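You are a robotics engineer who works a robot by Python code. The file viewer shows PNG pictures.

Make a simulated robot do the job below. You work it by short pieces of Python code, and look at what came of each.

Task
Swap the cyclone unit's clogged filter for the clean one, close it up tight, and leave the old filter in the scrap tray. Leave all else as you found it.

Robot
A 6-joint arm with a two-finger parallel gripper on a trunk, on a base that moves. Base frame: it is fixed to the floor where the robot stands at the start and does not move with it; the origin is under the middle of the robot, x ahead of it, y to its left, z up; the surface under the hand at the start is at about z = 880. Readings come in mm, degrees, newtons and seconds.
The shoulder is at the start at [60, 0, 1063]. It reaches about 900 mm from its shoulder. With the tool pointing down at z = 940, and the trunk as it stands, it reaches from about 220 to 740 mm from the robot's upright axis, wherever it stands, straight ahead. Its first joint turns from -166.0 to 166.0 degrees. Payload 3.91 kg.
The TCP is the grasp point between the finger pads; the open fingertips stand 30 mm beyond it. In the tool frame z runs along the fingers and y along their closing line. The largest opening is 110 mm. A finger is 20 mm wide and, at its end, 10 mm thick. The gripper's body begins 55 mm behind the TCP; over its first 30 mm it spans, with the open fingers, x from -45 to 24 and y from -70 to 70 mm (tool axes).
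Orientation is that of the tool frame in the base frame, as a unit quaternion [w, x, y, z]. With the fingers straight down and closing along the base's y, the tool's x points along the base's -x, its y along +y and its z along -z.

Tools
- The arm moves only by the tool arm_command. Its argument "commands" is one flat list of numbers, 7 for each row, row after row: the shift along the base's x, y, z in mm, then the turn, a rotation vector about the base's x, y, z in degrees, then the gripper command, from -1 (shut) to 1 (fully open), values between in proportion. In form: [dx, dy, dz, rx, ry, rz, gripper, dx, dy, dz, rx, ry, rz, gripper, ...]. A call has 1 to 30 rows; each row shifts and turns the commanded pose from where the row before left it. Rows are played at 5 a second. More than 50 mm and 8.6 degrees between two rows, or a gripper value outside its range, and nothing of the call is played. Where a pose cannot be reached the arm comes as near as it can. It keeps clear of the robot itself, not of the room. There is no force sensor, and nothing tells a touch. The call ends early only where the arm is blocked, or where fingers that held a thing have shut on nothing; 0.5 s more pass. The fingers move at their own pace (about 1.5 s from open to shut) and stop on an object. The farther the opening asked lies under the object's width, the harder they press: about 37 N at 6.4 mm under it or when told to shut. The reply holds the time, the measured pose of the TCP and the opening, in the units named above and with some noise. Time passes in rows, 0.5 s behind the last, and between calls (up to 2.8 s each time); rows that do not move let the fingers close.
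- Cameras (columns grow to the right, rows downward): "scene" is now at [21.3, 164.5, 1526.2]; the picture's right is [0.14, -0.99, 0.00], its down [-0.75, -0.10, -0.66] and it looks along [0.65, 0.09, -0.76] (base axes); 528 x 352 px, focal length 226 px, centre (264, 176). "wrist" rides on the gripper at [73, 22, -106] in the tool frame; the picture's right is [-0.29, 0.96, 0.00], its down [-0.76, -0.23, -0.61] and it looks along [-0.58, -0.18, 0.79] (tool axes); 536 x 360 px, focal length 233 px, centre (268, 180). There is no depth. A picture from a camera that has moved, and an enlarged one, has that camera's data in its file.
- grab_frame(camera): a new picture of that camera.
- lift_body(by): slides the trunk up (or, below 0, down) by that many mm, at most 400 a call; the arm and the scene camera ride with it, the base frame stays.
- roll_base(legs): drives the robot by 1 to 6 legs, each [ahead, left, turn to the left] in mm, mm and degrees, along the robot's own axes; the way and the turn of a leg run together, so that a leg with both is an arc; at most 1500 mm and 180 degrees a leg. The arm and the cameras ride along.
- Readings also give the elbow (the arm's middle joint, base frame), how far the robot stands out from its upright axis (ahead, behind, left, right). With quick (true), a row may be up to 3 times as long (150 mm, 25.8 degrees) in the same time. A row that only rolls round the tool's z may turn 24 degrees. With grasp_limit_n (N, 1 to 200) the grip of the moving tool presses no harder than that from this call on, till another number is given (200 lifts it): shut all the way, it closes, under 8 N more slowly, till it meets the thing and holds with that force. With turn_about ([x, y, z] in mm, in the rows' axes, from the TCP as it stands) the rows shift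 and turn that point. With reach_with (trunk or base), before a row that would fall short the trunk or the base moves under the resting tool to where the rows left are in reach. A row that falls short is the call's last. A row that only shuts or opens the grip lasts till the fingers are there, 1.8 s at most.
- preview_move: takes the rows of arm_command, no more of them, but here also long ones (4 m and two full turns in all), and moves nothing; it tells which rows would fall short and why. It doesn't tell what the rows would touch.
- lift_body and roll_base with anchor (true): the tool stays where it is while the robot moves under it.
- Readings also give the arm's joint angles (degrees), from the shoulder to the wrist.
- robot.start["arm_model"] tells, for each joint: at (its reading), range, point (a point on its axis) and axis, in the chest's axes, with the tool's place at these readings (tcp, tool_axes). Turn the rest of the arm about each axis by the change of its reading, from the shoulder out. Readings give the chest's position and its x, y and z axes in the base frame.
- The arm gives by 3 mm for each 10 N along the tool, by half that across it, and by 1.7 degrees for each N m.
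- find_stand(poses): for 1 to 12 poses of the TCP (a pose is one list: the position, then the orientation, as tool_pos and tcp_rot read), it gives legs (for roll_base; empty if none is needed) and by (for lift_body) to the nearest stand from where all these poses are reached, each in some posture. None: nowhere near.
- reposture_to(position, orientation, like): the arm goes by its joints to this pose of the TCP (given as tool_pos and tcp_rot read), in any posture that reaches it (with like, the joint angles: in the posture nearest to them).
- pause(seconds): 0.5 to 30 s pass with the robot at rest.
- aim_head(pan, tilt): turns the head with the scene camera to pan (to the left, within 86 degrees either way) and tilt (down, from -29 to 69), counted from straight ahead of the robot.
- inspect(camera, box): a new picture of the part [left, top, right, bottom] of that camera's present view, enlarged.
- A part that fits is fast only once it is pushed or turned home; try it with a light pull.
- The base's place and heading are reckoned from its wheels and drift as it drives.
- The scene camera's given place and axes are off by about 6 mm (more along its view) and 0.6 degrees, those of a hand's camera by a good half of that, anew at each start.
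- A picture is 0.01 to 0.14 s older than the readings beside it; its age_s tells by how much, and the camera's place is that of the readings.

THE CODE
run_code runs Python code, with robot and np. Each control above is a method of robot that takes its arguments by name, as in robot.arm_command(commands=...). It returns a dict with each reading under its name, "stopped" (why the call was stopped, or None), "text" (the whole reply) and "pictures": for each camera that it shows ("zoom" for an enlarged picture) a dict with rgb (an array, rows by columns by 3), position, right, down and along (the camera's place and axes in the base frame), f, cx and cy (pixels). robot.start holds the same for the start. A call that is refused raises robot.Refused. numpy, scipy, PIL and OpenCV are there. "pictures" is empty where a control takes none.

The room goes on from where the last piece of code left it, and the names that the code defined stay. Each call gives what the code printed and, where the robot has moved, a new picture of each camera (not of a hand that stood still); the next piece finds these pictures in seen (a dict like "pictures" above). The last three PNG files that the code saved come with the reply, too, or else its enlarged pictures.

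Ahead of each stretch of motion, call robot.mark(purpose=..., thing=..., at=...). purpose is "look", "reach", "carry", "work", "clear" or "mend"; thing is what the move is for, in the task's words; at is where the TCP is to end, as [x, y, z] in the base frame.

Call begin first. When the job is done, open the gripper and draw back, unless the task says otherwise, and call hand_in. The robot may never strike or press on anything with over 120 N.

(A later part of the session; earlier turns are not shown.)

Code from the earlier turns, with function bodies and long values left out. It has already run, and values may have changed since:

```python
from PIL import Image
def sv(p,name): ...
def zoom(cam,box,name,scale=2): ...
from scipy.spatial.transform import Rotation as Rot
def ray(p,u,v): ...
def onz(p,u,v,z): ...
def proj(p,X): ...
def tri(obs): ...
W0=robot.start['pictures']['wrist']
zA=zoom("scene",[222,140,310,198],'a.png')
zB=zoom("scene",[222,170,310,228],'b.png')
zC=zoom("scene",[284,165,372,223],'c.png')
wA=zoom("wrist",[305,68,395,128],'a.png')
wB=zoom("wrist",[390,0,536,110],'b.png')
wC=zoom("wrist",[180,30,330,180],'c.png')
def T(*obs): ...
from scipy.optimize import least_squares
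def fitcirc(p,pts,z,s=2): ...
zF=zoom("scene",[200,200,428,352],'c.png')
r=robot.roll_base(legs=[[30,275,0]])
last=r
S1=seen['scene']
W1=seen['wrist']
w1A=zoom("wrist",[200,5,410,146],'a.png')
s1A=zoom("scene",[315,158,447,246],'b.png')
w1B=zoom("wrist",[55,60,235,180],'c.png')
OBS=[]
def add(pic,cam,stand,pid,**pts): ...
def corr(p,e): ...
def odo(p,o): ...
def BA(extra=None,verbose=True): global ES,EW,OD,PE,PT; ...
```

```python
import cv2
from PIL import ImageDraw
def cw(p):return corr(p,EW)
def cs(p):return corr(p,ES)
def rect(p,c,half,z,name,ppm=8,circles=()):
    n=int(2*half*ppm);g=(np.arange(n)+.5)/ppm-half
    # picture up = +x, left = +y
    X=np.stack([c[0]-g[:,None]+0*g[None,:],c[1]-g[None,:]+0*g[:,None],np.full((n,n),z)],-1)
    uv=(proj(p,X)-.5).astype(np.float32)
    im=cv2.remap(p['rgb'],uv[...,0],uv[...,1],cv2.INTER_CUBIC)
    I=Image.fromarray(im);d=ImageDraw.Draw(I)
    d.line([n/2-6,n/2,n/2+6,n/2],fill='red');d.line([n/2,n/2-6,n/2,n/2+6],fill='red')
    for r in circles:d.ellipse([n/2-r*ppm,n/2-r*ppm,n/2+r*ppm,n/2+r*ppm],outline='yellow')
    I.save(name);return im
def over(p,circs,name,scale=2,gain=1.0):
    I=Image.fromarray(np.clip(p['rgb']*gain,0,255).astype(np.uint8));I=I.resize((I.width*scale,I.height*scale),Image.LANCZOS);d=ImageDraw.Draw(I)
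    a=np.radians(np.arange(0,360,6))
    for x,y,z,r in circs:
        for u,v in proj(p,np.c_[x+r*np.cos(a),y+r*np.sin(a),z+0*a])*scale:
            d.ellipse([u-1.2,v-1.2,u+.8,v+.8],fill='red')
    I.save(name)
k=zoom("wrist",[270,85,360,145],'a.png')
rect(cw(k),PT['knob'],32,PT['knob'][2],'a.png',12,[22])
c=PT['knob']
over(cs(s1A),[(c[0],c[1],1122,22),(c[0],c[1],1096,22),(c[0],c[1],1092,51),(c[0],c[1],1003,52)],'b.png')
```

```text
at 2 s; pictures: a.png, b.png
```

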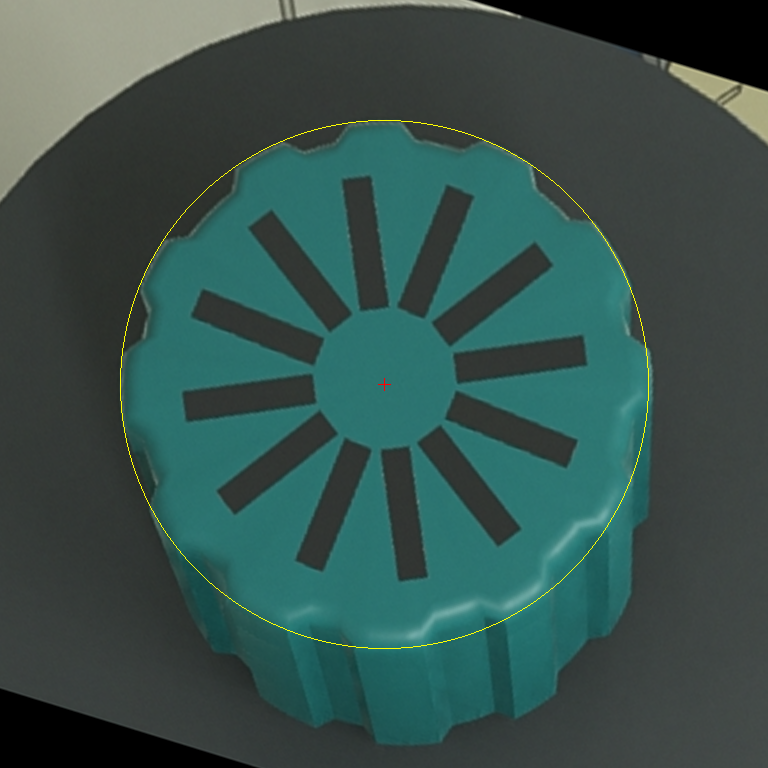

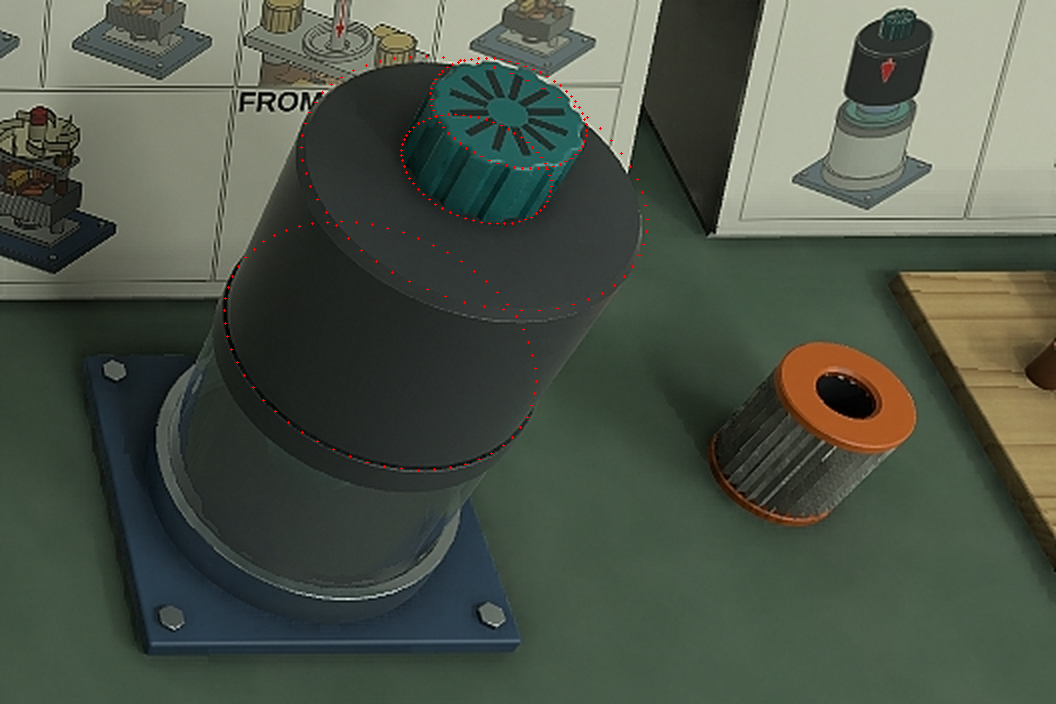

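```python
R0=Rot.from_quat([0,1,0,0])
def Rq(q):return Rot.from_quat([q[1],q[2],q[3],q[0]])
def Ry(yaw):return Rot.from_rotvec([0,0,np.radians(yaw)])*R0
def g_of(w):return float(np.clip(w/55-1,-1,1))
CMD=dict(p=np.array(last['tool_pos'],float),R=Ry(-0.3),w=110.)
LOG=[]
def report(r):
    global last
    last=r
    e=(Rq(r['tcp_rot'])*R0.inv()).as_rotvec(degrees=True)
    LOG.append((CMD['p'].copy(),np.array(r['tool_pos']),e))
    print('t',r['clock'],'pos',r['tool_pos'],'err',(np.array(r['tool_pos'])-CMD['p']).round(1),'rot',e.round(2),'grip',r['grip_width'],'stopped',r['stopped'],'J',r['joint angles'],'chest',r['chest position'])
def play(P,Rs,Ws,**kw):
    rows=[];p=CMD['p'];R=CMD['R']
    for q,S,w in zip(P,Rs,Ws):
        rows+=list(np.asarray(q)-p)+list((S*R.inv()).as_rotvec(degrees=True))+[g_of(w)];p=np.asarray(q,float);R=S
    rows=[float(x) for x in rows]
    if kw.pop('preview',False):
        r=robot.preview_move(commands=rows);print(r['text']);return r
    r=robot.arm_command(commands=rows,**kw)
    CMD.update(p=p.copy(),R=R,w=Ws[-1]);report(r)
    if r['stopped']:print(r['text'])
    return r
def path(wps,rad=25):
    pts=[CMD['p']]+[np.asarray(w,float) for w in wps];out=[pts[0]]
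    for i in range(1,len(pts)-1):
        a,b,c=pts[i-1:i+2];la=np.linalg.norm(b-a);lc=np.linalg.norm(c-b)
        A=b+(a-b)/la*min(rad,la/2);C=b+(c-b)/lc*min(rad,lc/2)
        for t in np.linspace(0,1,12):out.append((1-t)**2*A+2*t*(1-t)*b+t*t*C)
    out.append(pts[-1]);out=np.array(out)
    s=np.r_[0,np.cumsum(np.linalg.norm(np.diff(out,axis=0),axis=1))]
    return out,s
def go(wps,yaw=None,w=None,v=150,rad=25,n=None,R=None,rspan=(0,1),wspan=(0,1),**kw):
    if np.ndim(wps)==1:wps=[wps]
    out,s=path(wps,rad);L=s[-1]
    R1=R if R is not None else (CMD['R'] if yaw is None else Ry(yaw));rv=(R1*CMD['R'].inv()).as_rotvec()
    w1=CMD['w'] if w is None else w
    if n is None:n=max(2,int(np.ceil(L/v*5)))
    while True:
        t=np.arange(1,n+1)/n;a=.25
        f=np.where(t<a,t*t/(2*a*(1-a)),np.where(t>1-a,1-(1-t)**2/(2*a*(1-a)),(t-a/2)/(1-a)))
        P=np.stack([np.interp(f*L,s,out[:,k]) for k in range(3)],1) if L>1e-6 else np.tile(out[-1],(n,1))
        fr=np.clip((f-rspan[0])/(rspan[1]-rspan[0]),0,1)
        if np.diff(np.r_[0,f]).max()*L<49 and np.diff(np.r_[0,fr]).max()*np.degrees(np.linalg.norm(rv))<8.4:break
        n+=1
    Rs=[Rot.from_rotvec(rv*x)*CMD['R'] for x in fr]
    fw=np.clip((f-wspan[0])/(wspan[1]-wspan[0]),0,1)
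    return play(P,Rs,[CMD['w']+(w1-CMD['w'])*x for x in fw],**kw)
def grip(w,n=1,**kw):return play([CMD['p']]*n,[CMD['R']]*n,[w]*n,**kw)
robot.mark(purpose="reach",thing="cyclone unit's cover",at=[441.7,222.5,1130])
r=go([[441.7,222.5,1195],[441.7,222.5,1165]],yaw=0,w=70,v=110)
w2A=zoom("wrist",[130,0,370,161],'a.png')
w2B=zoom("wrist",[190,85,310,165],'b.png')
s2A=zoom("scene",[345,110,465,190],'c.png')
```

```text
t 3.8 pos [441.7, 223.1, 1166.4] err [0.  0.6 1.4] rot [-0.23 -0.11  0.23] grip 69.4 stopped None J [8.8, 8.3, 0.0, 86.2, -0.2, 85.2, -9.3] chest [30.6, 280.5, 1062.4]
at 4 s; pictures: scene, wrist, a.png, b.png, c.png
```

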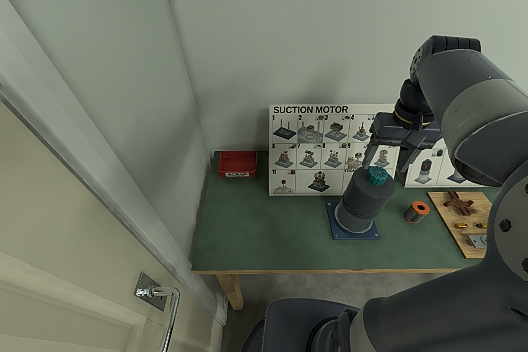

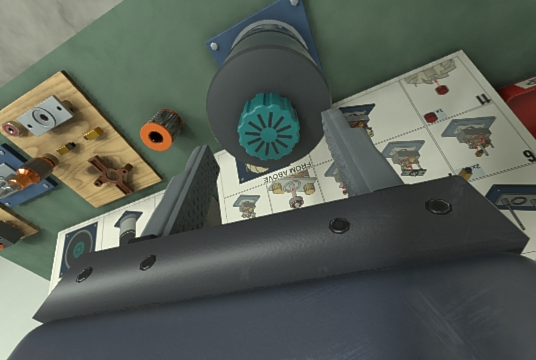

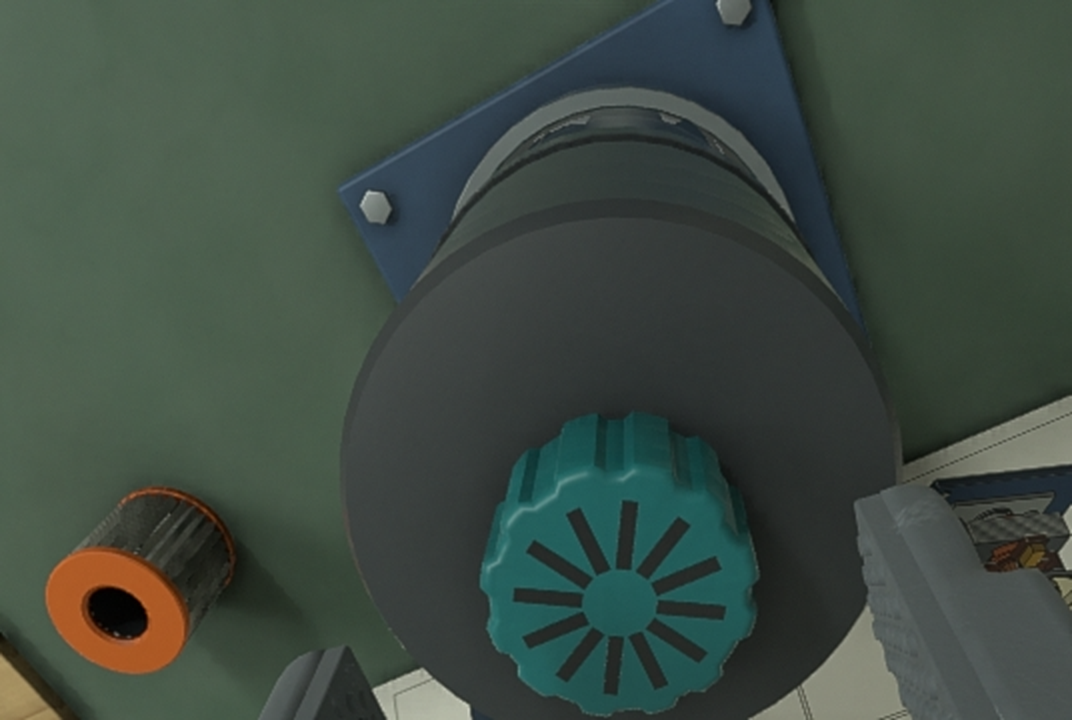

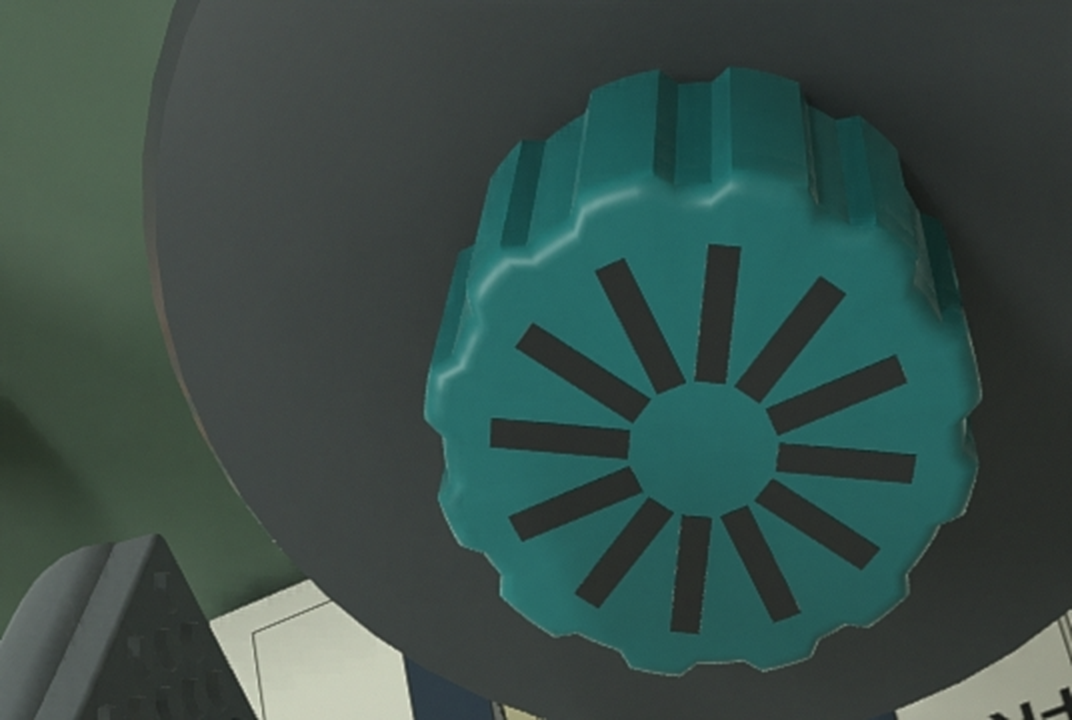

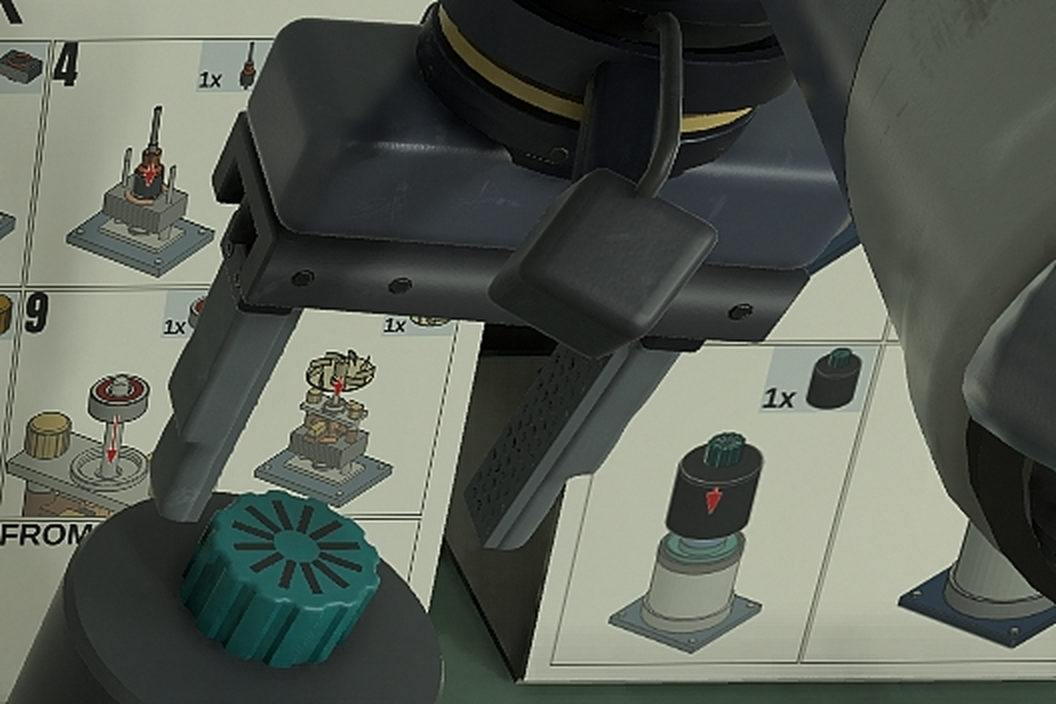

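```python
add(w2A,'w',1,'w2',bFR=(375,206),bFL=(733,8),filt=(117,611))
add(w2B,'w',1,'w2',knob=(703.5,450))
def toolpose(wp):
    # tool pose from the wrist camera's given data
    Rc=np.c_[wp['right'],wp['down'],wp['along']];U,_,Vt=np.linalg.svd(Rc);Rc=U@Vt
    Rt=Rc@RCT.T
    return wp['position']-Rt@PCT,Rt
RCT=R0.as_matrix().T@np.c_[W0['right'],W0['down'],W0['along']];U,_,Vt=np.linalg.svd(RCT);RCT=U@Vt
PCT=R0.as_matrix().T@(W0['position']-np.array(robot.start['tool_pos']))
print(PCT,RCT.T)
for wp in (W1,w2A):
    p,R=toolpose(wp);print(p.round(1),(Rot.from_matrix(R)*R0.inv()).as_rotvec(degrees=True).round(2))
def tip(wp,x,y,z):
    p,R=toolpose(wp);return p+R@[x,y,z]
for nm,pic,wp,x,y,uv,f in [('w2L',w2A,w2A,10,-34.7,(347,647),cw),('w2R',w2A,w2A,10,34.7,(857,501),cw),('w1R',w1A,w1A,10,55,(803,492),cw),('w1L',w1B,w1A,10,-55,(742,555),cw),
    ('s2+',s2A,w2A,10,34.7,(198,520),cs),('s2-',s2A,w2A,10,-34.7,(483,547),cs),('s2--',s2A,w2A,-10,-34.7,(464,503),cs)]:
    print(nm,(2*proj(f(pic),tip(wp,x,y,30))).round(1),uv)
BA()
p,R=toolpose(w2A)
for a,b in [((347,647),(483,547)),((857,501),(198,520))]:
    X,e=T((cw(w2A),*a),(cs(s2A),*b));print(R.T@(X-p),e)
```

```text
[  72.5   22.4 -105.6] [[-2.89258092e-01  9.57251123e-01 -2.09924781e-04]
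 [-7.59147266e-01 -2.29529484e-01 -6.09107251e-01]
 [-5.83116784e-01 -1.76029838e-01  7.93087834e-01]]
[ 405.3  181.1 1252.9] [ 0.02  0.1  -0.31]
[ 441.6  221.3 1167. ] [-0.35 -0.12  0.22]
w2L [371.9 651.6] (347, 647)
w2R [839.9 521.5] (857, 501)
w1R [777.3 522. ] (803, 492)
w1L [778.6 559.8] (742, 555)
s2+ [195.4 525.3] (198, 520)
s2- [470.6 548.8] (483, 547)
s2-- [451.5 493.1] (464, 503)
cost 35.97877751176709 55
ES [-0.61  1.63 -0.24 -0.27 -0.11  0.14] [2.51 2.35 3.83 0.15 0.16 0.17]
EW [ 0.02  0.72  0.11  0.07 -0.24 -0.02] [1.99 1.97 3.5  0.11 0.14 0.17]
OD [-0.81  3.28 -0.08]
bBL [487.6 288.1 904. ] [3.1 2.2 4.5]
bBR [503.4 170.2 904.1] [3.2 2.4 4.5]
bFL [379.7 272.9 904. ] [2.8 2.1 4.5]
bFR [395.8 155.5 904. ] [2.9 2.3 4.5]
filt [479.5  28.5 949.4] [3.1 2.8 4.2]
h1 [ 402.7 -107.1  920. ] [3.1 3.4 4.5]
h2 [ 412.4 -177.4  920. ] [3.3 3.8 4.5]
knob [ 441.8  221.8 1122.5] [2.9 2.1 3.5]
m1 [ 439.8 -294.1  904.2] [3.5 4.4 4.7]
m2 [ 526.3 -282.4  904.2] [3.7 4.4 4.7]
wBL [584.1 -49.7 899.8] [3.7 3.3 4.6]
wFL [359.5 -79.6 899.7] [3.  3.2 4.6]
wFR [ 385.5 -264.8  899.7] [3.4 4.2 4.6]
[ 14.39721543 -35.03888196  23.87509901] [0.3 0.3]
[15.31848294 36.65596325 22.13715833] [0.3 0.3]
at 4 s; pictures: none, as the robot has not moved
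```

```python
PCT=np.array([72.8,22.0,-105.8])
s2B=zoom("scene",[346,134,434,192],'a.png')
w2C=zoom("wrist",[130,130,310,250],'b.png')
w2D=zoom("wrist",[270,90,450,210],'c.png')
def overl(p,segs,name,scale=2,gain=1.6):
    I=Image.fromarray(np.clip(p['rgb']*gain,0,255).astype(np.uint8));I=I.resize((I.width*scale,I.height*scale),Image.LANCZOS);d=ImageDraw.Draw(I)
    for a,b in segs:
        for u,v in proj(p,np.linspace(a,b,max(2,int(np.linalg.norm(b-a)/2)+1)))*scale:d.ellipse([u-1.2,v-1.2,u+.8,v+.8],fill='red')
    I.save(name)
def fing(wp,w):
    sg=[]
    for y in(-w/2,w/2):
        c=[tip(wp,10,y,-30),tip(wp,10,y,30),tip(wp,-10,y,30),tip(wp,-10,y,-30)]
        sg+=[(c[i],c[i+1]) for i in range(3)]
    return sg
sg=fing(w2C,69.7)
overl(cs(s2B),sg,'a.png');overl(cw(w2C),sg,'b.png');overl(cw(w2D),sg,'c.png')
print(w2C['position'],w2D['position'],w2A['position'])
```

```text
[ 368.8  244.1 1272.3] [ 368.8  244.1 1272.3] [ 368.8  244.1 1272.3]
at 4 s; pictures: a.png, b.png, c.png
```

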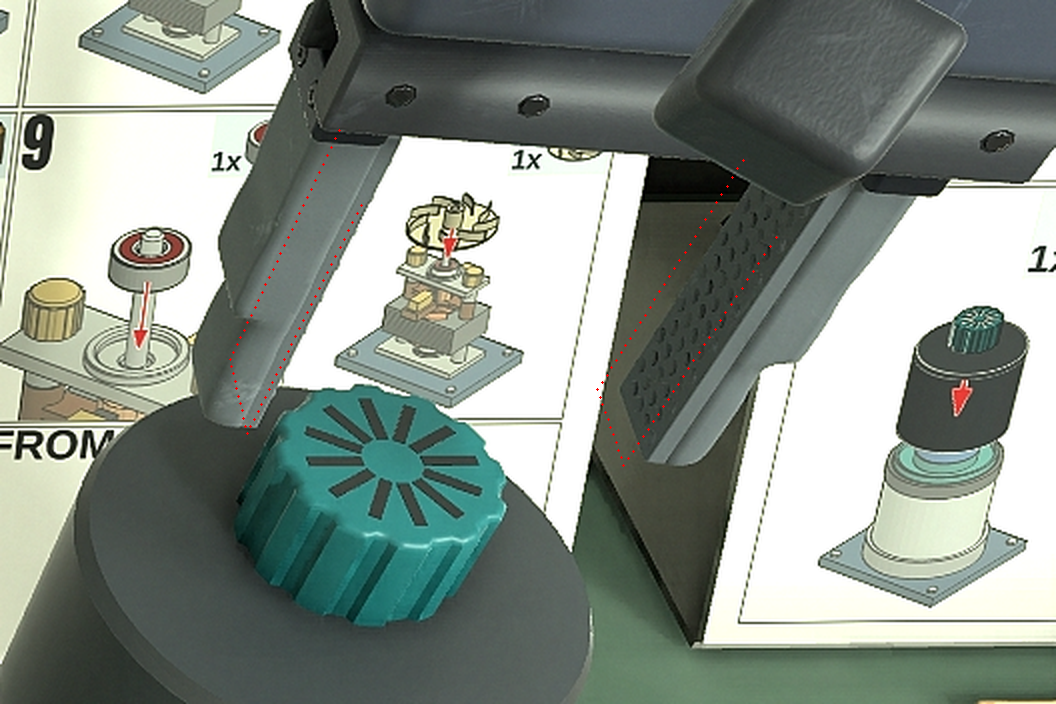

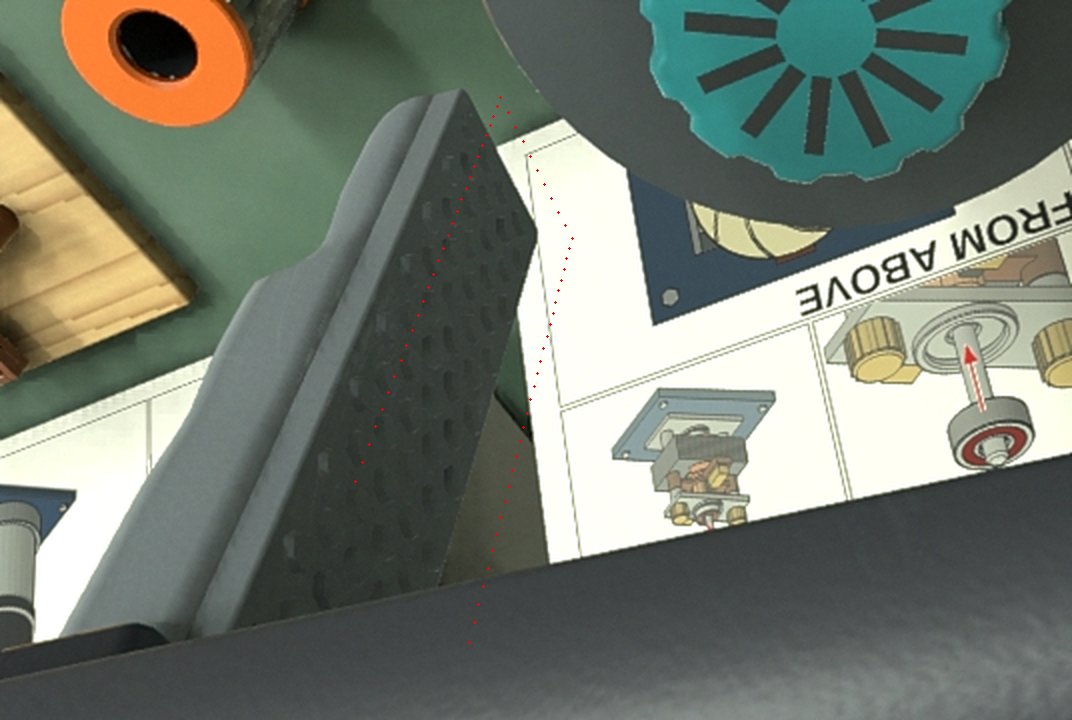

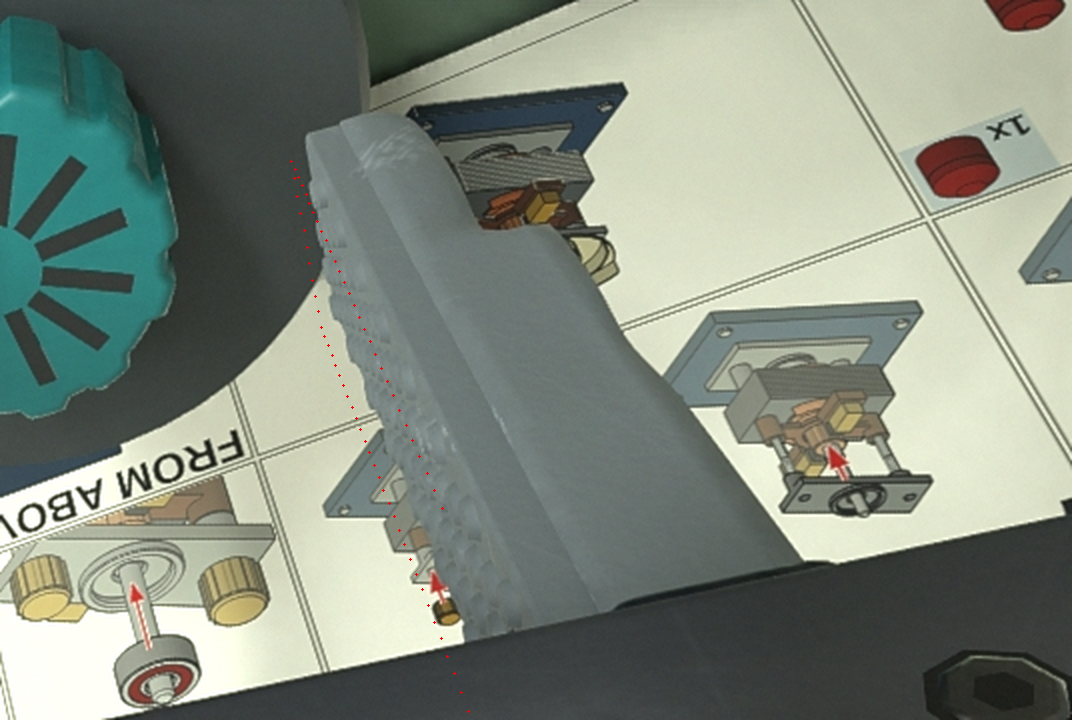

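```python
w2E=zoom("wrist",[60,220,180,300],'a.png')
w2F=zoom("wrist",[315,170,465,270],'b.png')
overl(w2E,[],'a.png',gain=1.8);overl(w2F,[],'b.png',gain=2.2)
```

```text
at 4 s; pictures: a.png, b.png
```

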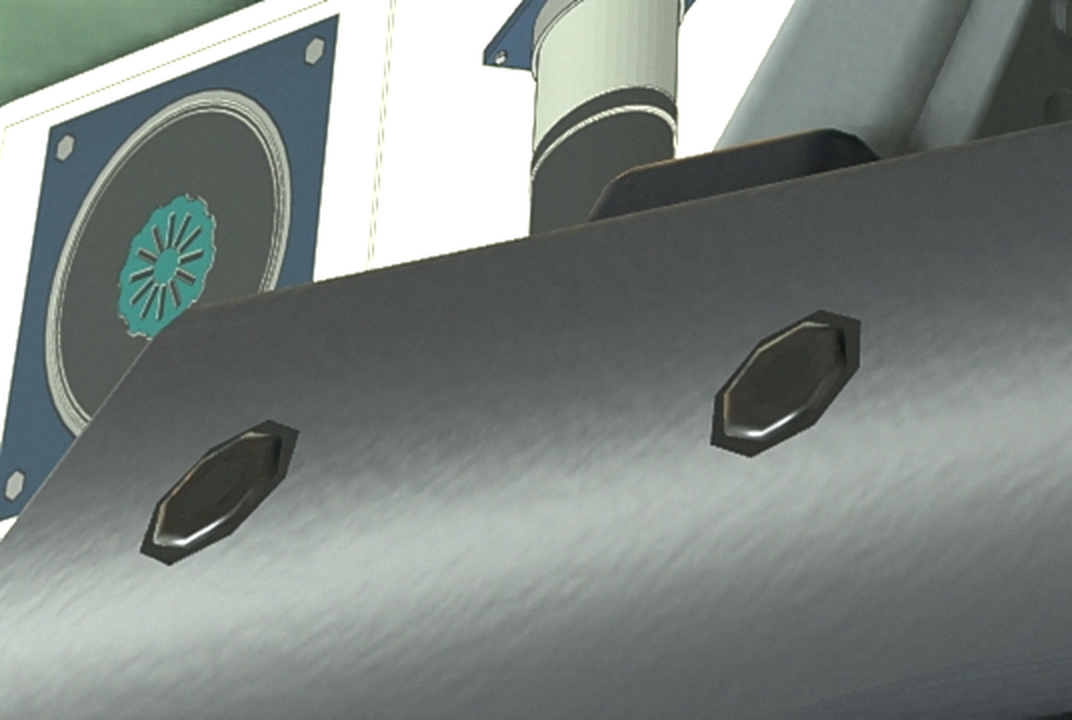

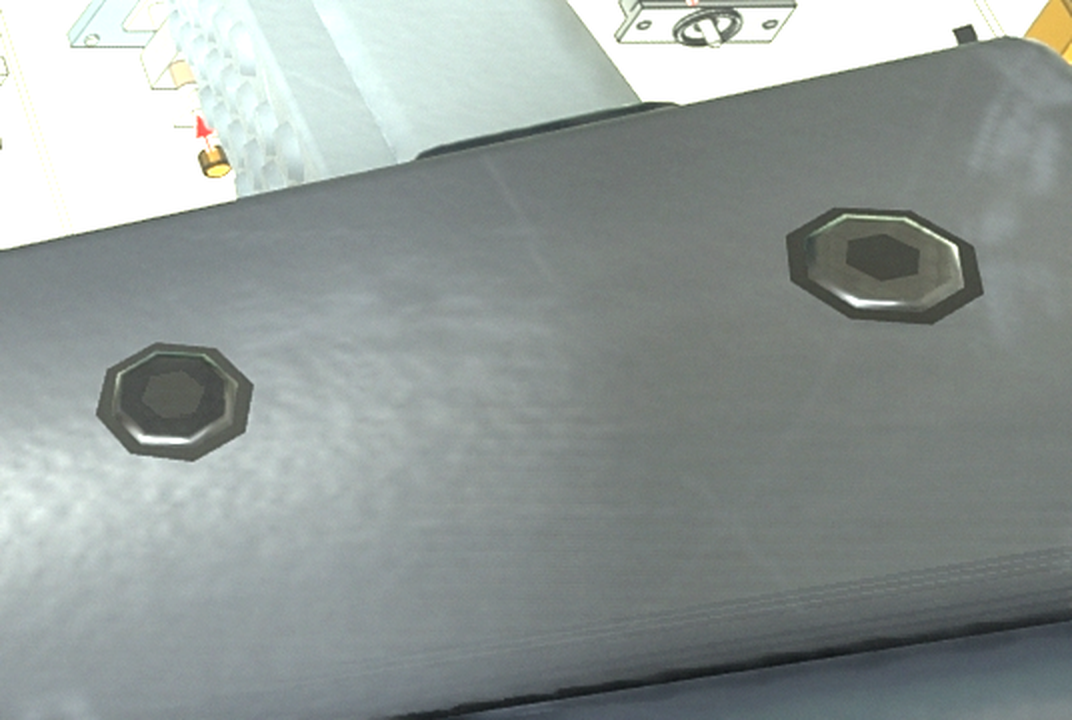

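```python
TOBS=[] # (kind, args, pic, cam, wristpic, pid, u, v)
def tadd(pic,cam,wp,pid,lst):
    for kind,args,(u,v) in lst:TOBS.append((kind,args,pic,cam,wp,pid,u/2,v/2))
tadd(w2C,'w',w2C,'w2',[('f',(1,-1,69.7),(464,90)),('f',(-1,-1,69.7),(536,238))])
tadd(w2D,'w',w2D,'w2',[('f',(1,1,69.7),(306,134))])
tadd(w1A,'w',w1A,'w1',[('f',(1,1,110),(803,492))])
tadd(wA,'w',wA,'w0',[('f',(1,1,110),(622,408))])
tadd(w1B,'w',w1B,'w1',[('f',(1,-1,110),(742,555)),('f',(-1,-1,110),(826,692))])
tadd(s2B,'s',w2A,'w2',[('f',(1,-1,69.7),(643,461)),('f',(-1,-1,69.7),(619,392)),('f',(1,1,69.7),(262,425)),('s',(1,1),(400,95)),('s',(0,1),(533,105)),('s',(1,-1),(998,140))])
tadd(w2E,'w',w2E,'w2',[('s',(1,-1),(221,492)),('s',(0,-1),(786,383))])
tadd(w2F,'w',w2F,'w2',[('s',(0,1),(175,401)),('s',(1,1),(884,265))])
def BA(extra=None,verbose=True,hs=1.0):
    global ES,EW,OD,PT,PE,G
    names=sorted({o[0] for o in OBS});pids=sorted({o[4] for o in OBS})
    X0=[tri([(o[1],o[5],o[6]) for o in OBS if o[0]==n])[0] for n in names]
    m=15+6*len(pids)
    x0=np.r_[np.zeros(m),np.ravel(X0),9.5,0,30,22,25,50,-65]
    def un(x):
        return x[:6],x[6:12],x[12:15],dict(zip(pids,x[15:m].reshape(-1,6))),dict(zip(names,x[m:-7].reshape(-1,3))),x[-7:]
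    TP={id(o[4]):toolpose(o[4]) for o in TOBS}
    def res(x):
        es,ew,od,pe,P,g=un(x);r=[]
        cache={}
        for n,p,c,st,pid,u,v in OBS:
            if id(p) not in cache:
                q=corr(p,(es if c=='s' else ew)+pe[pid])
                if st==0:q=odo(q,od)
                cache[id(p)]=q
            r+=list((proj(cache[id(p)],P[n])-[u,v])/0.6)
        cache={}
        for kind,a,p,c,wp,pid,u,v in TOBS:
            X=[a[0]*g[0],a[1]*(a[2]/2+g[1]),g[2]] if kind=='f' else [g[3],a[1]*g[4+a[0]],g[6]]
            if id(p) not in cache:cache[id(p)]=(corr(p,es if c=='s' else ew),TP[id(wp)] if c=='w' else toolpose(corr(wp,pe[pid])))
            q,(tp,tR)=cache[id(p)]
            r+=list((proj(q,tp+tR@X)-[u,v])/1.5)
        r+=list(es/[4,4,7,.45,.45,.45])+list(ew/[2.2,2.2,4,.25,.25,.25])+list(od/[5,5,.6])
        for k in pids:r+=list(pe[k]/([.5,.5,.5,.1,.1,.1] if k[0]=='w' else [.3,.3,.3,.04,.04,.04]))
        r+=[(g[0]-9.7)/1,g[1]/1,(g[2]-30)/hs,(g[3]-23)/2]
        b=np.array([P[k] for k in('bFL','bFR','bBL','bBR')])
        r+=list((b[:,2]-b[:,2].mean())/.2)+list((b.mean(0)-P['knob'])[:2]/.4)
        r+=[(P['wFL'][2]-P['wFR'][2])/.3,(P['wFL'][2]-P['wBL'][2])/.3,(P['h1'][2]-P['h2'][2])/.3,(P['m1'][2]-P['m2'][2])/.3]
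        if extra:r+=extra(P)
        return np.array(r)
    s=least_squares(res,x0);ES,EW,OD,PE,PT,G=un(s.x)
    sd=un(np.sqrt(np.diag(np.linalg.inv(s.jac.T@s.jac))))
    if verbose:
        print('cost',2*s.cost,len(s.fun)-len(x0));print('ES',ES.round(2),sd[0].round(2));print('EW',EW.round(2),sd[1].round(2));print('OD',OD.round(2),'G',G.round(1),sd[5].round(1))
        for n in names:print(n,PT[n].round(1),sd[4][n].round(1))
        rr=s.fun[:2*len(OBS+TOBS)].reshape(-1,2)
        for o,e in zip(OBS,rr):
            if np.abs(e).max()>2:print('big',o[0],o[4],e.round(1))
        for o,e in zip(TOBS,rr[len(OBS):]):
            if np.abs(e).max()>1.5:print('big',o[0],o[1],o[3],e.round(1))
BA(hs=10)
BA()
```

```text
cost 61.07112334905882 86
ES [-1.78  0.04  2.85 -0.28 -0.1   0.18] [1.79 1.96 2.99 0.13 0.12 0.1 ]
EW [ 1.53  2.72  6.43  0.05 -0.29  0.03] [0.23 1.53 2.04 0.11 0.09 0.06]
OD [-1.56  1.41 -0.1 ] G [  9.7   0.7  26.9  22.9  25.3  46.1 -66.4] [0.2 0.3 2.6 0.4 0.2 0.3 2.5]
bBL [494.7 288.5 895.8] [1.  0.8 3.6]
bBR [510.5 169.3 895.9] [1.1 0.7 3.6]
bFL [385.7 273.3 895.9] [0.8 0.7 3.6]
bFR [401.8 154.6 895.8] [0.7 0.7 3.6]
filt [486.2  26.3 941.8] [0.9 1.2 3.4]
h1 [ 408.4 -110.5  912. ] [1.  1.9 3.6]
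h2 [ 418.2 -181.6  912. ] [1.1 2.4 3.6]
knob [ 448.3  221.6 1116.8] [0.7 0.4 2.8]
m1 [ 445.7 -299.7  895.8] [1.3 3.1 3.8]
m2 [ 533.2 -287.9  895.8] [1.6 3.1 3.8]
wBL [591.8 -52.8 891.6] [1.6 1.7 3.7]
wFL [364.8 -82.8 891.4] [0.9 1.8 3.7]
wFR [ 390.9 -270.   891.4] [1.2 2.9 3.7]
big wBL w1 [ 2.4 -1.9]
big f (-1, -1, 69.7) s [ 0.2 -2. ]
cost 62.342229633063766 86
ES [-2.02  1.57  4.28 -0.3  -0.11  0.19] [1.78 1.42 2.71 0.13 0.12 0.1 ]
EW [ 1.53  1.15  8.38  0.07 -0.29  0.03] [0.23 0.63 1.09 0.11 0.09 0.06]
OD [-1.57  1.1  -0.1 ] G [  9.7   0.7  29.6  23.   25.3  46.1 -63.9] [0.2 0.3 0.9 0.4 0.2 0.3 1.1]
bBL [494.7 288.6 892.9] [1.  0.8 2.4]
bBR [510.5 169.2 892.9] [1.1 0.7 2.4]
bFL [385.6 273.4 892.9] [0.7 0.7 2.4]
bFR [401.7 154.6 892.9] [0.7 0.7 2.4]
filt [486.2  26.2 938.8] [0.9 1.2 2.1]
h1 [ 408.3 -110.8  909. ] [1.  1.9 2.5]
h2 [ 418.1 -182.   909. ] [1.1 2.3 2.5]
knob [ 448.3  221.6 1114.2] [0.7 0.4 1.5]
m1 [ 445.6 -300.2  892.8] [1.3 3.1 2.8]
m2 [ 533.2 -288.4  892.8] [1.6 3.1 2.8]
wBL [591.8 -53.  888.6] [1.6 1.7 2.5]
wFL [364.7 -83.1 888.4] [0.9 1.8 2.5]
wFR [ 390.8 -270.5  888.4] [1.2 2.9 2.5]
big wBL w1 [ 2.4 -2. ]
big f (-1, -1, 69.7) s [ 0.2 -1.9]
at 4 s; pictures: none, as the robot has not moved
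```

```python
robot.mark(purpose="reach",thing="cyclone unit's cover",at=[448.3,221.6,1121])
r=go([[448.3,221.8,1150],[448.3,221.8,1120.5]],w=60,v=60,rad=10)
w3A=zoom("wrist",[130,0,370,161],'a.png')
w3B=zoom("wrist",[180,90,360,210],'b.png')
s3A=zoom("scene",[335,140,423,198],'c.png')
print(toolpose(w3B)[0])
```

```text
t 5.2 pos [449.3, 221.0, 1122.9] err [ 1.  -0.8  2.4] rot [ 0.   -0.23  0.23] grip 59.1 stopped None J [9.0, 11.1, 0.0, 90.8, 0.0, 78.0, -9.6] chest [30.7, 280.5, 1062.4]
[ 448.2411167   221.23601573 1122.35202725]
at 5 s; pictures: scene, wrist, a.png, b.png, c.png
```

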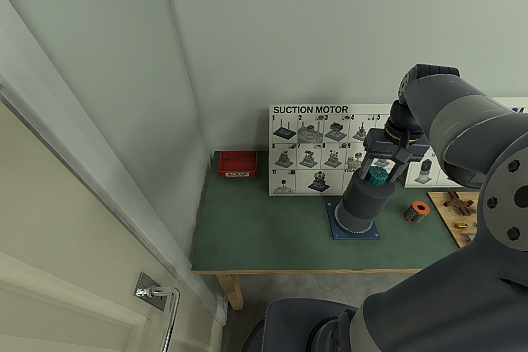

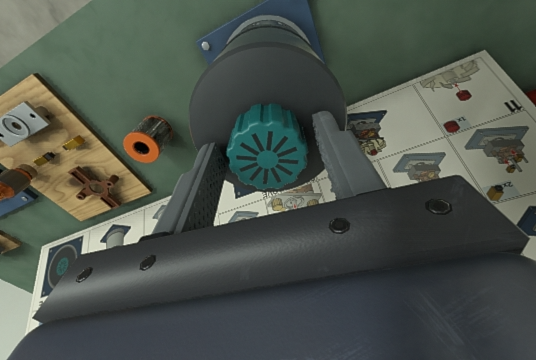

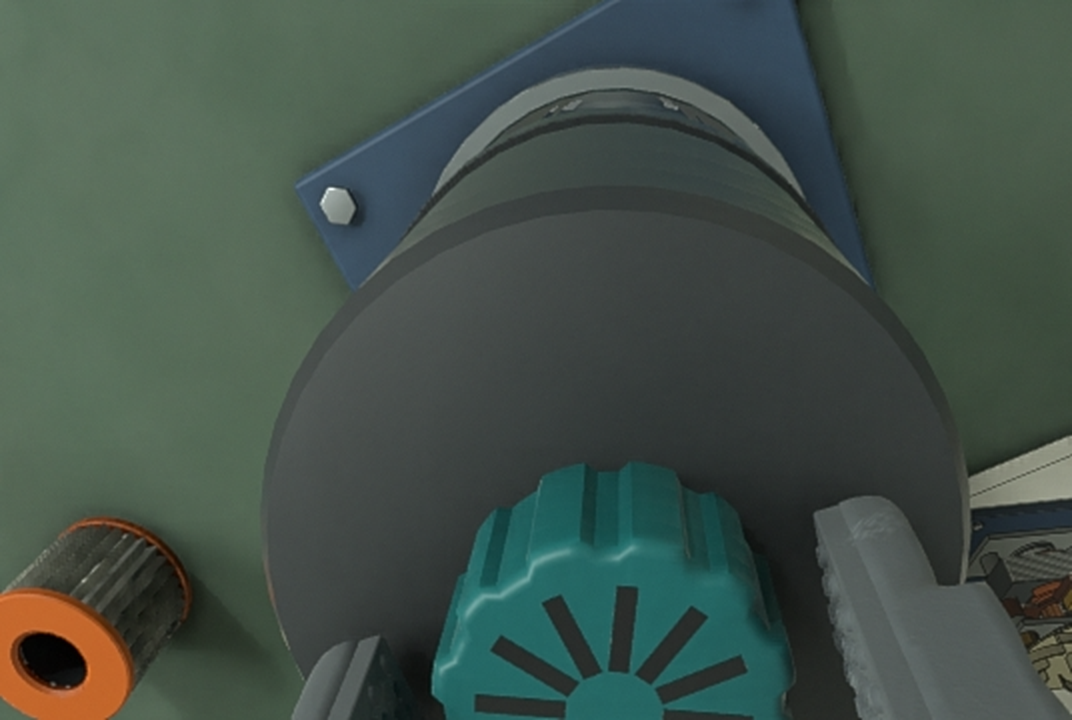

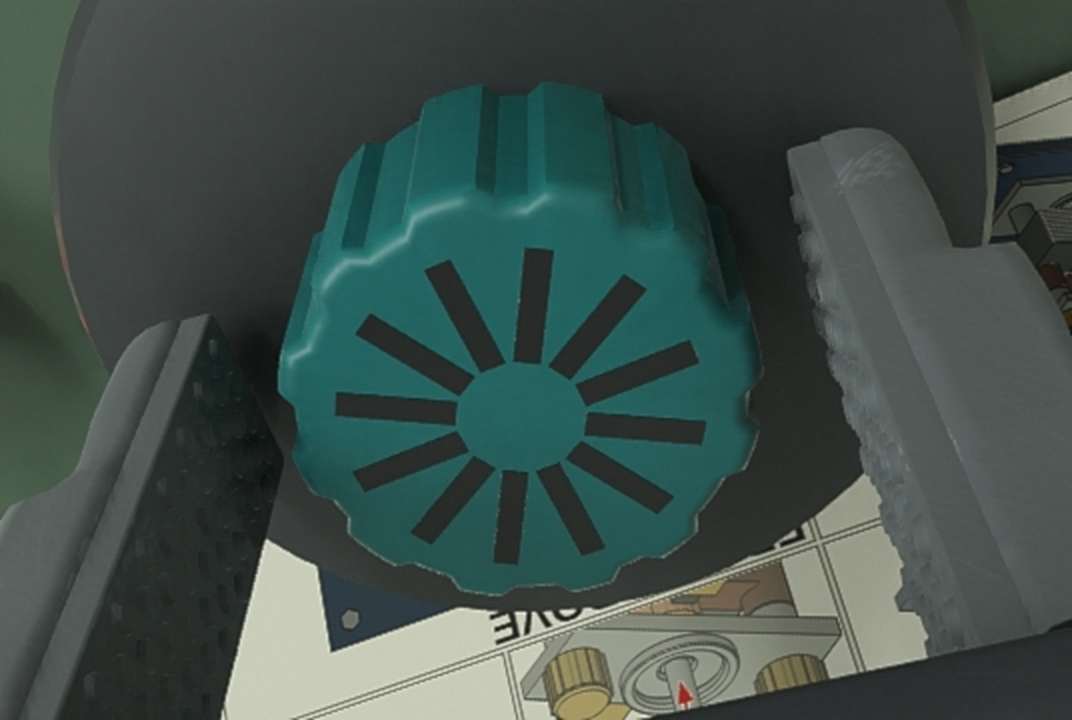

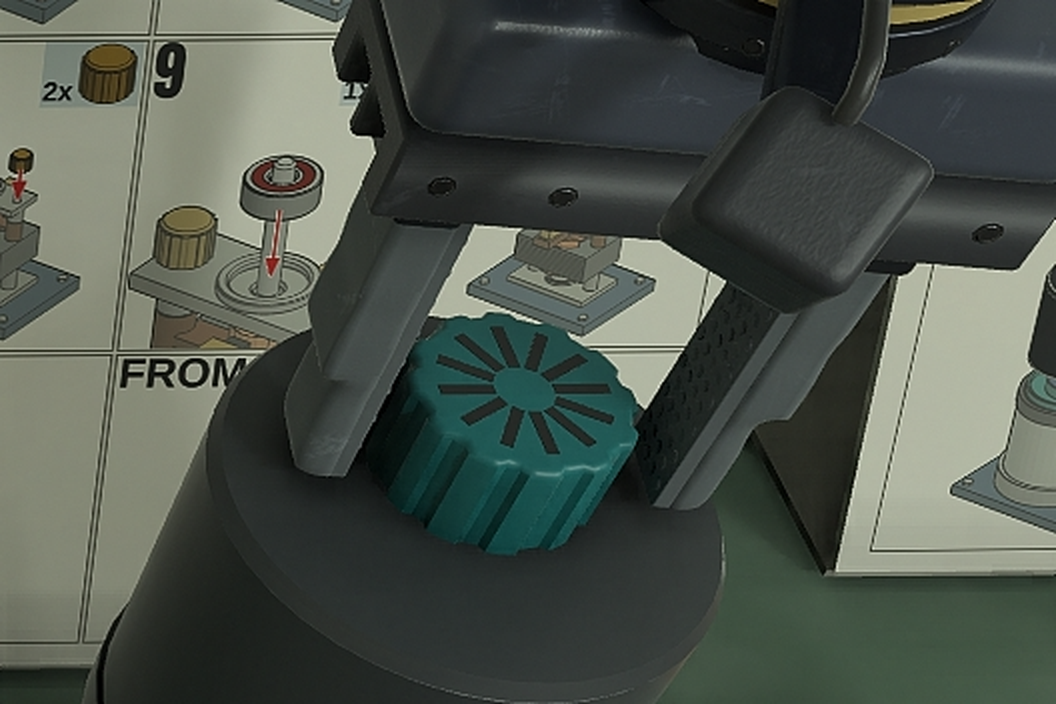

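```python
add(w3A,'w',1,'w3',bFR=(337,205),filt=(51,658))
add(w3B,'w',1,'w3',knob=(521,418))
add(s3A,'s',1,'s3',knob=(524,388))
tadd(w3B,'w',w3B,'w3',[('f',(1,-1,59.5),(211,314)),('f',(-1,-1,59.5),(283,462)),('f',(1,1,59.5),(788,152))])
tadd(s3A,'s',w3B,'w3',[('f',(1,-1,59.5),(653,506)),('f',(1,1,59.5),(346,474)),('s',(1,1),(441,186)),('s',(0,1),(563,196)),('s',(1,-1),(987,232))])
BA()
def intool(wp,X):
    p,R=toolpose(wp);return R.T@(np.asarray(X)-p)
print(intool(w3B,onz(cw(w3B),521/2,418/2,PT['knob'][2])))
c=PT['knob']
over(cs(s1A),[(c[0],c[1],c[2],22),(c[0],c[1],c[2]-26,22),(c[0],c[1],c[2]-36,52),(c[0],c[1],c[2]-120,52)],'a.png',gain=1.6)
over(cw(w3A),[(c[0],c[1],c[2],22),(c[0],c[1],c[2]-26,22),(c[0],c[1],c[2]-36,52),(c[0],c[1],c[2]-120,52)],'b.png',gain=1.6)
```

```text
cost 73.39771832419383 110
ES [-2.57  1.55  3.47 -0.34 -0.12  0.21] [1.52 1.36 2.33 0.12 0.11 0.09]
EW [ 1.46  1.13  8.34  0.07 -0.26  0.02] [0.21 0.62 0.98 0.1  0.08 0.06]
OD [-1.83  0.82 -0.13] G [  9.7   0.7  29.6  23.   25.3  46.1 -63.9] [0.1 0.2 0.9 0.3 0.2 0.3 1. ]
bBL [494.6 288.9 891.9] [0.9 0.7 2. ]
bBR [510.4 169.3 892. ] [0.9 0.6 2. ]
bFL [385.3 273.8 892. ] [0.6 0.5 2. ]
bFR [401.4 154.6 891.9] [0.6 0.6 2. ]
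filt [485.9  25.9 937.8] [0.8 1.  1.7]
h1 [ 408.  -111.3  907.9] [0.9 1.6 2.1]
h2 [ 417.7 -182.7  907.9] [1.  1.9 2.1]
knob [ 448.1  221.8 1113.8] [0.6 0.4 1.3]
m1 [ 445.3 -301.2  891.5] [1.2 2.6 2.4]
m2 [ 533.1 -289.4  891.5] [1.4 2.5 2.4]
wBL [591.9 -53.5 887.3] [1.3 1.4 2.1]
wFL [364.2 -83.5 887.2] [0.8 1.5 2.1]
wFR [ 390.3 -271.4  887.2] [1.1 2.3 2.1]
big wBL w1 [ 2.3 -1.9]
big f (-1, -1, 69.7) s [ 0.2 -2.2]
[0.79252495 0.8927749  8.53165574]
at 5 s; pictures: a.png, b.png
```

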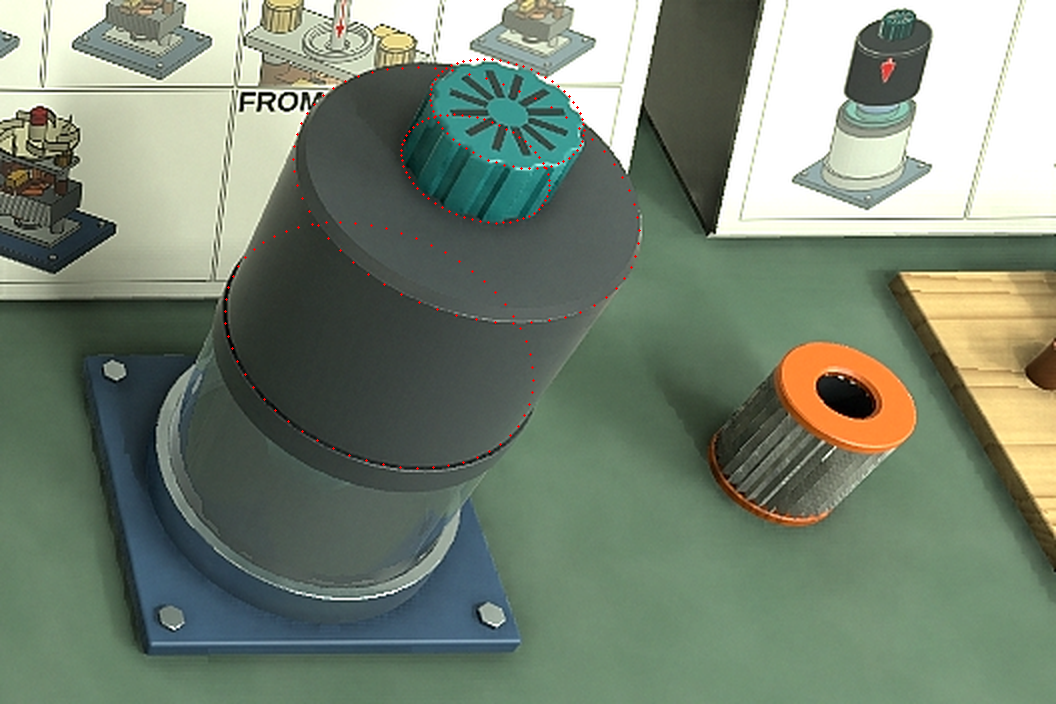

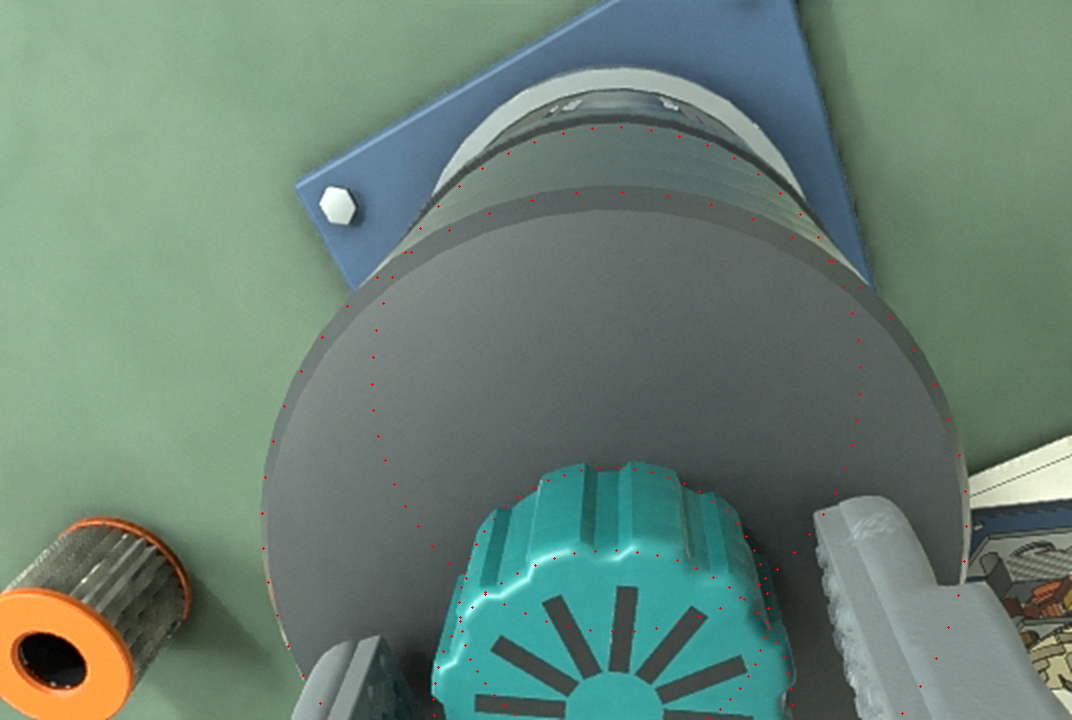

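```python
r=go([447.9,222.3,1119.5],w=50,n=1)
r=grip(0)
COVER_P=CMD['p'].copy()
s4=zoom("scene",[335,140,423,198],'a.png'); s4b=zoom("scene",[325,175,413,233],'a.png'); w4=zoom("wrist",[180,90,360,210],'b.png'); W4=r['pictures']['wrist']
w4A=zoom("wrist",[130,0,370,161],'a.png')
robot.mark(purpose="work",thing="cyclone unit's cover",at=[448,222,1126])
r=go(COVER_P+[0,0,5],n=3)
s5=zoom("scene",[335,140,423,198],'a.png'); s5b=zoom("scene",[325,175,413,233],'c.png'); w5=zoom("wrist",[180,90,360,210],'b.png'); W5=r['pictures']['wrist']
def gray(p):return cv2.cvtColor(p['rgb'],cv2.COLOR_RGB2GRAY).astype(np.float32)
def shift(p,q,u,v,h=15,s=25):
    u=int(u/2);v=int(v/2);A=gray(p);B=cv2.copyMakeBorder(gray(q),s,s,s,s,cv2.BORDER_REPLICATE)
    t=A[v-h:v+h+1,u-h:u+h+1];m=cv2.matchTemplate(B[v-h:v+h+1+2*s,u-h:u+h+1+2*s],t,cv2.TM_CCOEFF_NORMED)
    j,i=np.unravel_index(m.argmax(),m.shape)
    f=lambda a,b,c:(a-c)/(2*(a-2*b+c))
    di=f(*m[j,i-1:i+2]) if 0<i<2*s else 0;dj=f(*m[j-1:j+2,i]) if 0<j<2*s else 0
    return np.round([2*(i+di-s),2*(j+dj-s),m.max()],2)
print('px per mm up',2*(proj(cs(s4),PT['knob']+[0,0,1])-proj(cs(s4),PT['knob'])))
for a,b in((s3A,s4),(s4,s5)):print('knob',shift(a,b,524,388),'screw',shift(a,b,563,196),'bg',shift(a,b,185,240))
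print('wrist knob',shift(w3B,w4,521,418,40),shift(w4,w5,521,418,40))
```

```text
t 5.7 pos [449.5, 222.9, 1120.9] err [1.6 0.6 1.4] rot [-0.11 -0.11  0.23] grip 50.0 stopped None J [8.8, 11.0, 0.0, 91.1, 0.0, 77.8, -9.4] chest [30.7, 280.5, 1062.4]
t 6.7 pos [449.6, 222.4, 1121.1] err [1.7 0.1 1.6] rot [-0.11 -0.11  0.23] grip 43.2 stopped None J [8.8, 11.1, 0.0, 91.0, -0.1, 77.9, -9.4] chest [30.6, 280.3, 1062.4]
Traceback (most recent call last):
  File "code18", line 4, in <module>
    s4=zoom("scene",[335,140,423,198],'a.png'); s4b=zoom("scene",[325,175,413,233],'a.png'); w4=zoom("wrist",[180,90,360,210],'b.png'); W4=r['pictures']['wrist']
                                                                                                                                           ~~~~~~~~~~~~~^^^^^^^^^
KeyError: 'wrist'
at 7 s; pictures: scene, wrist, a.png, b.png
```

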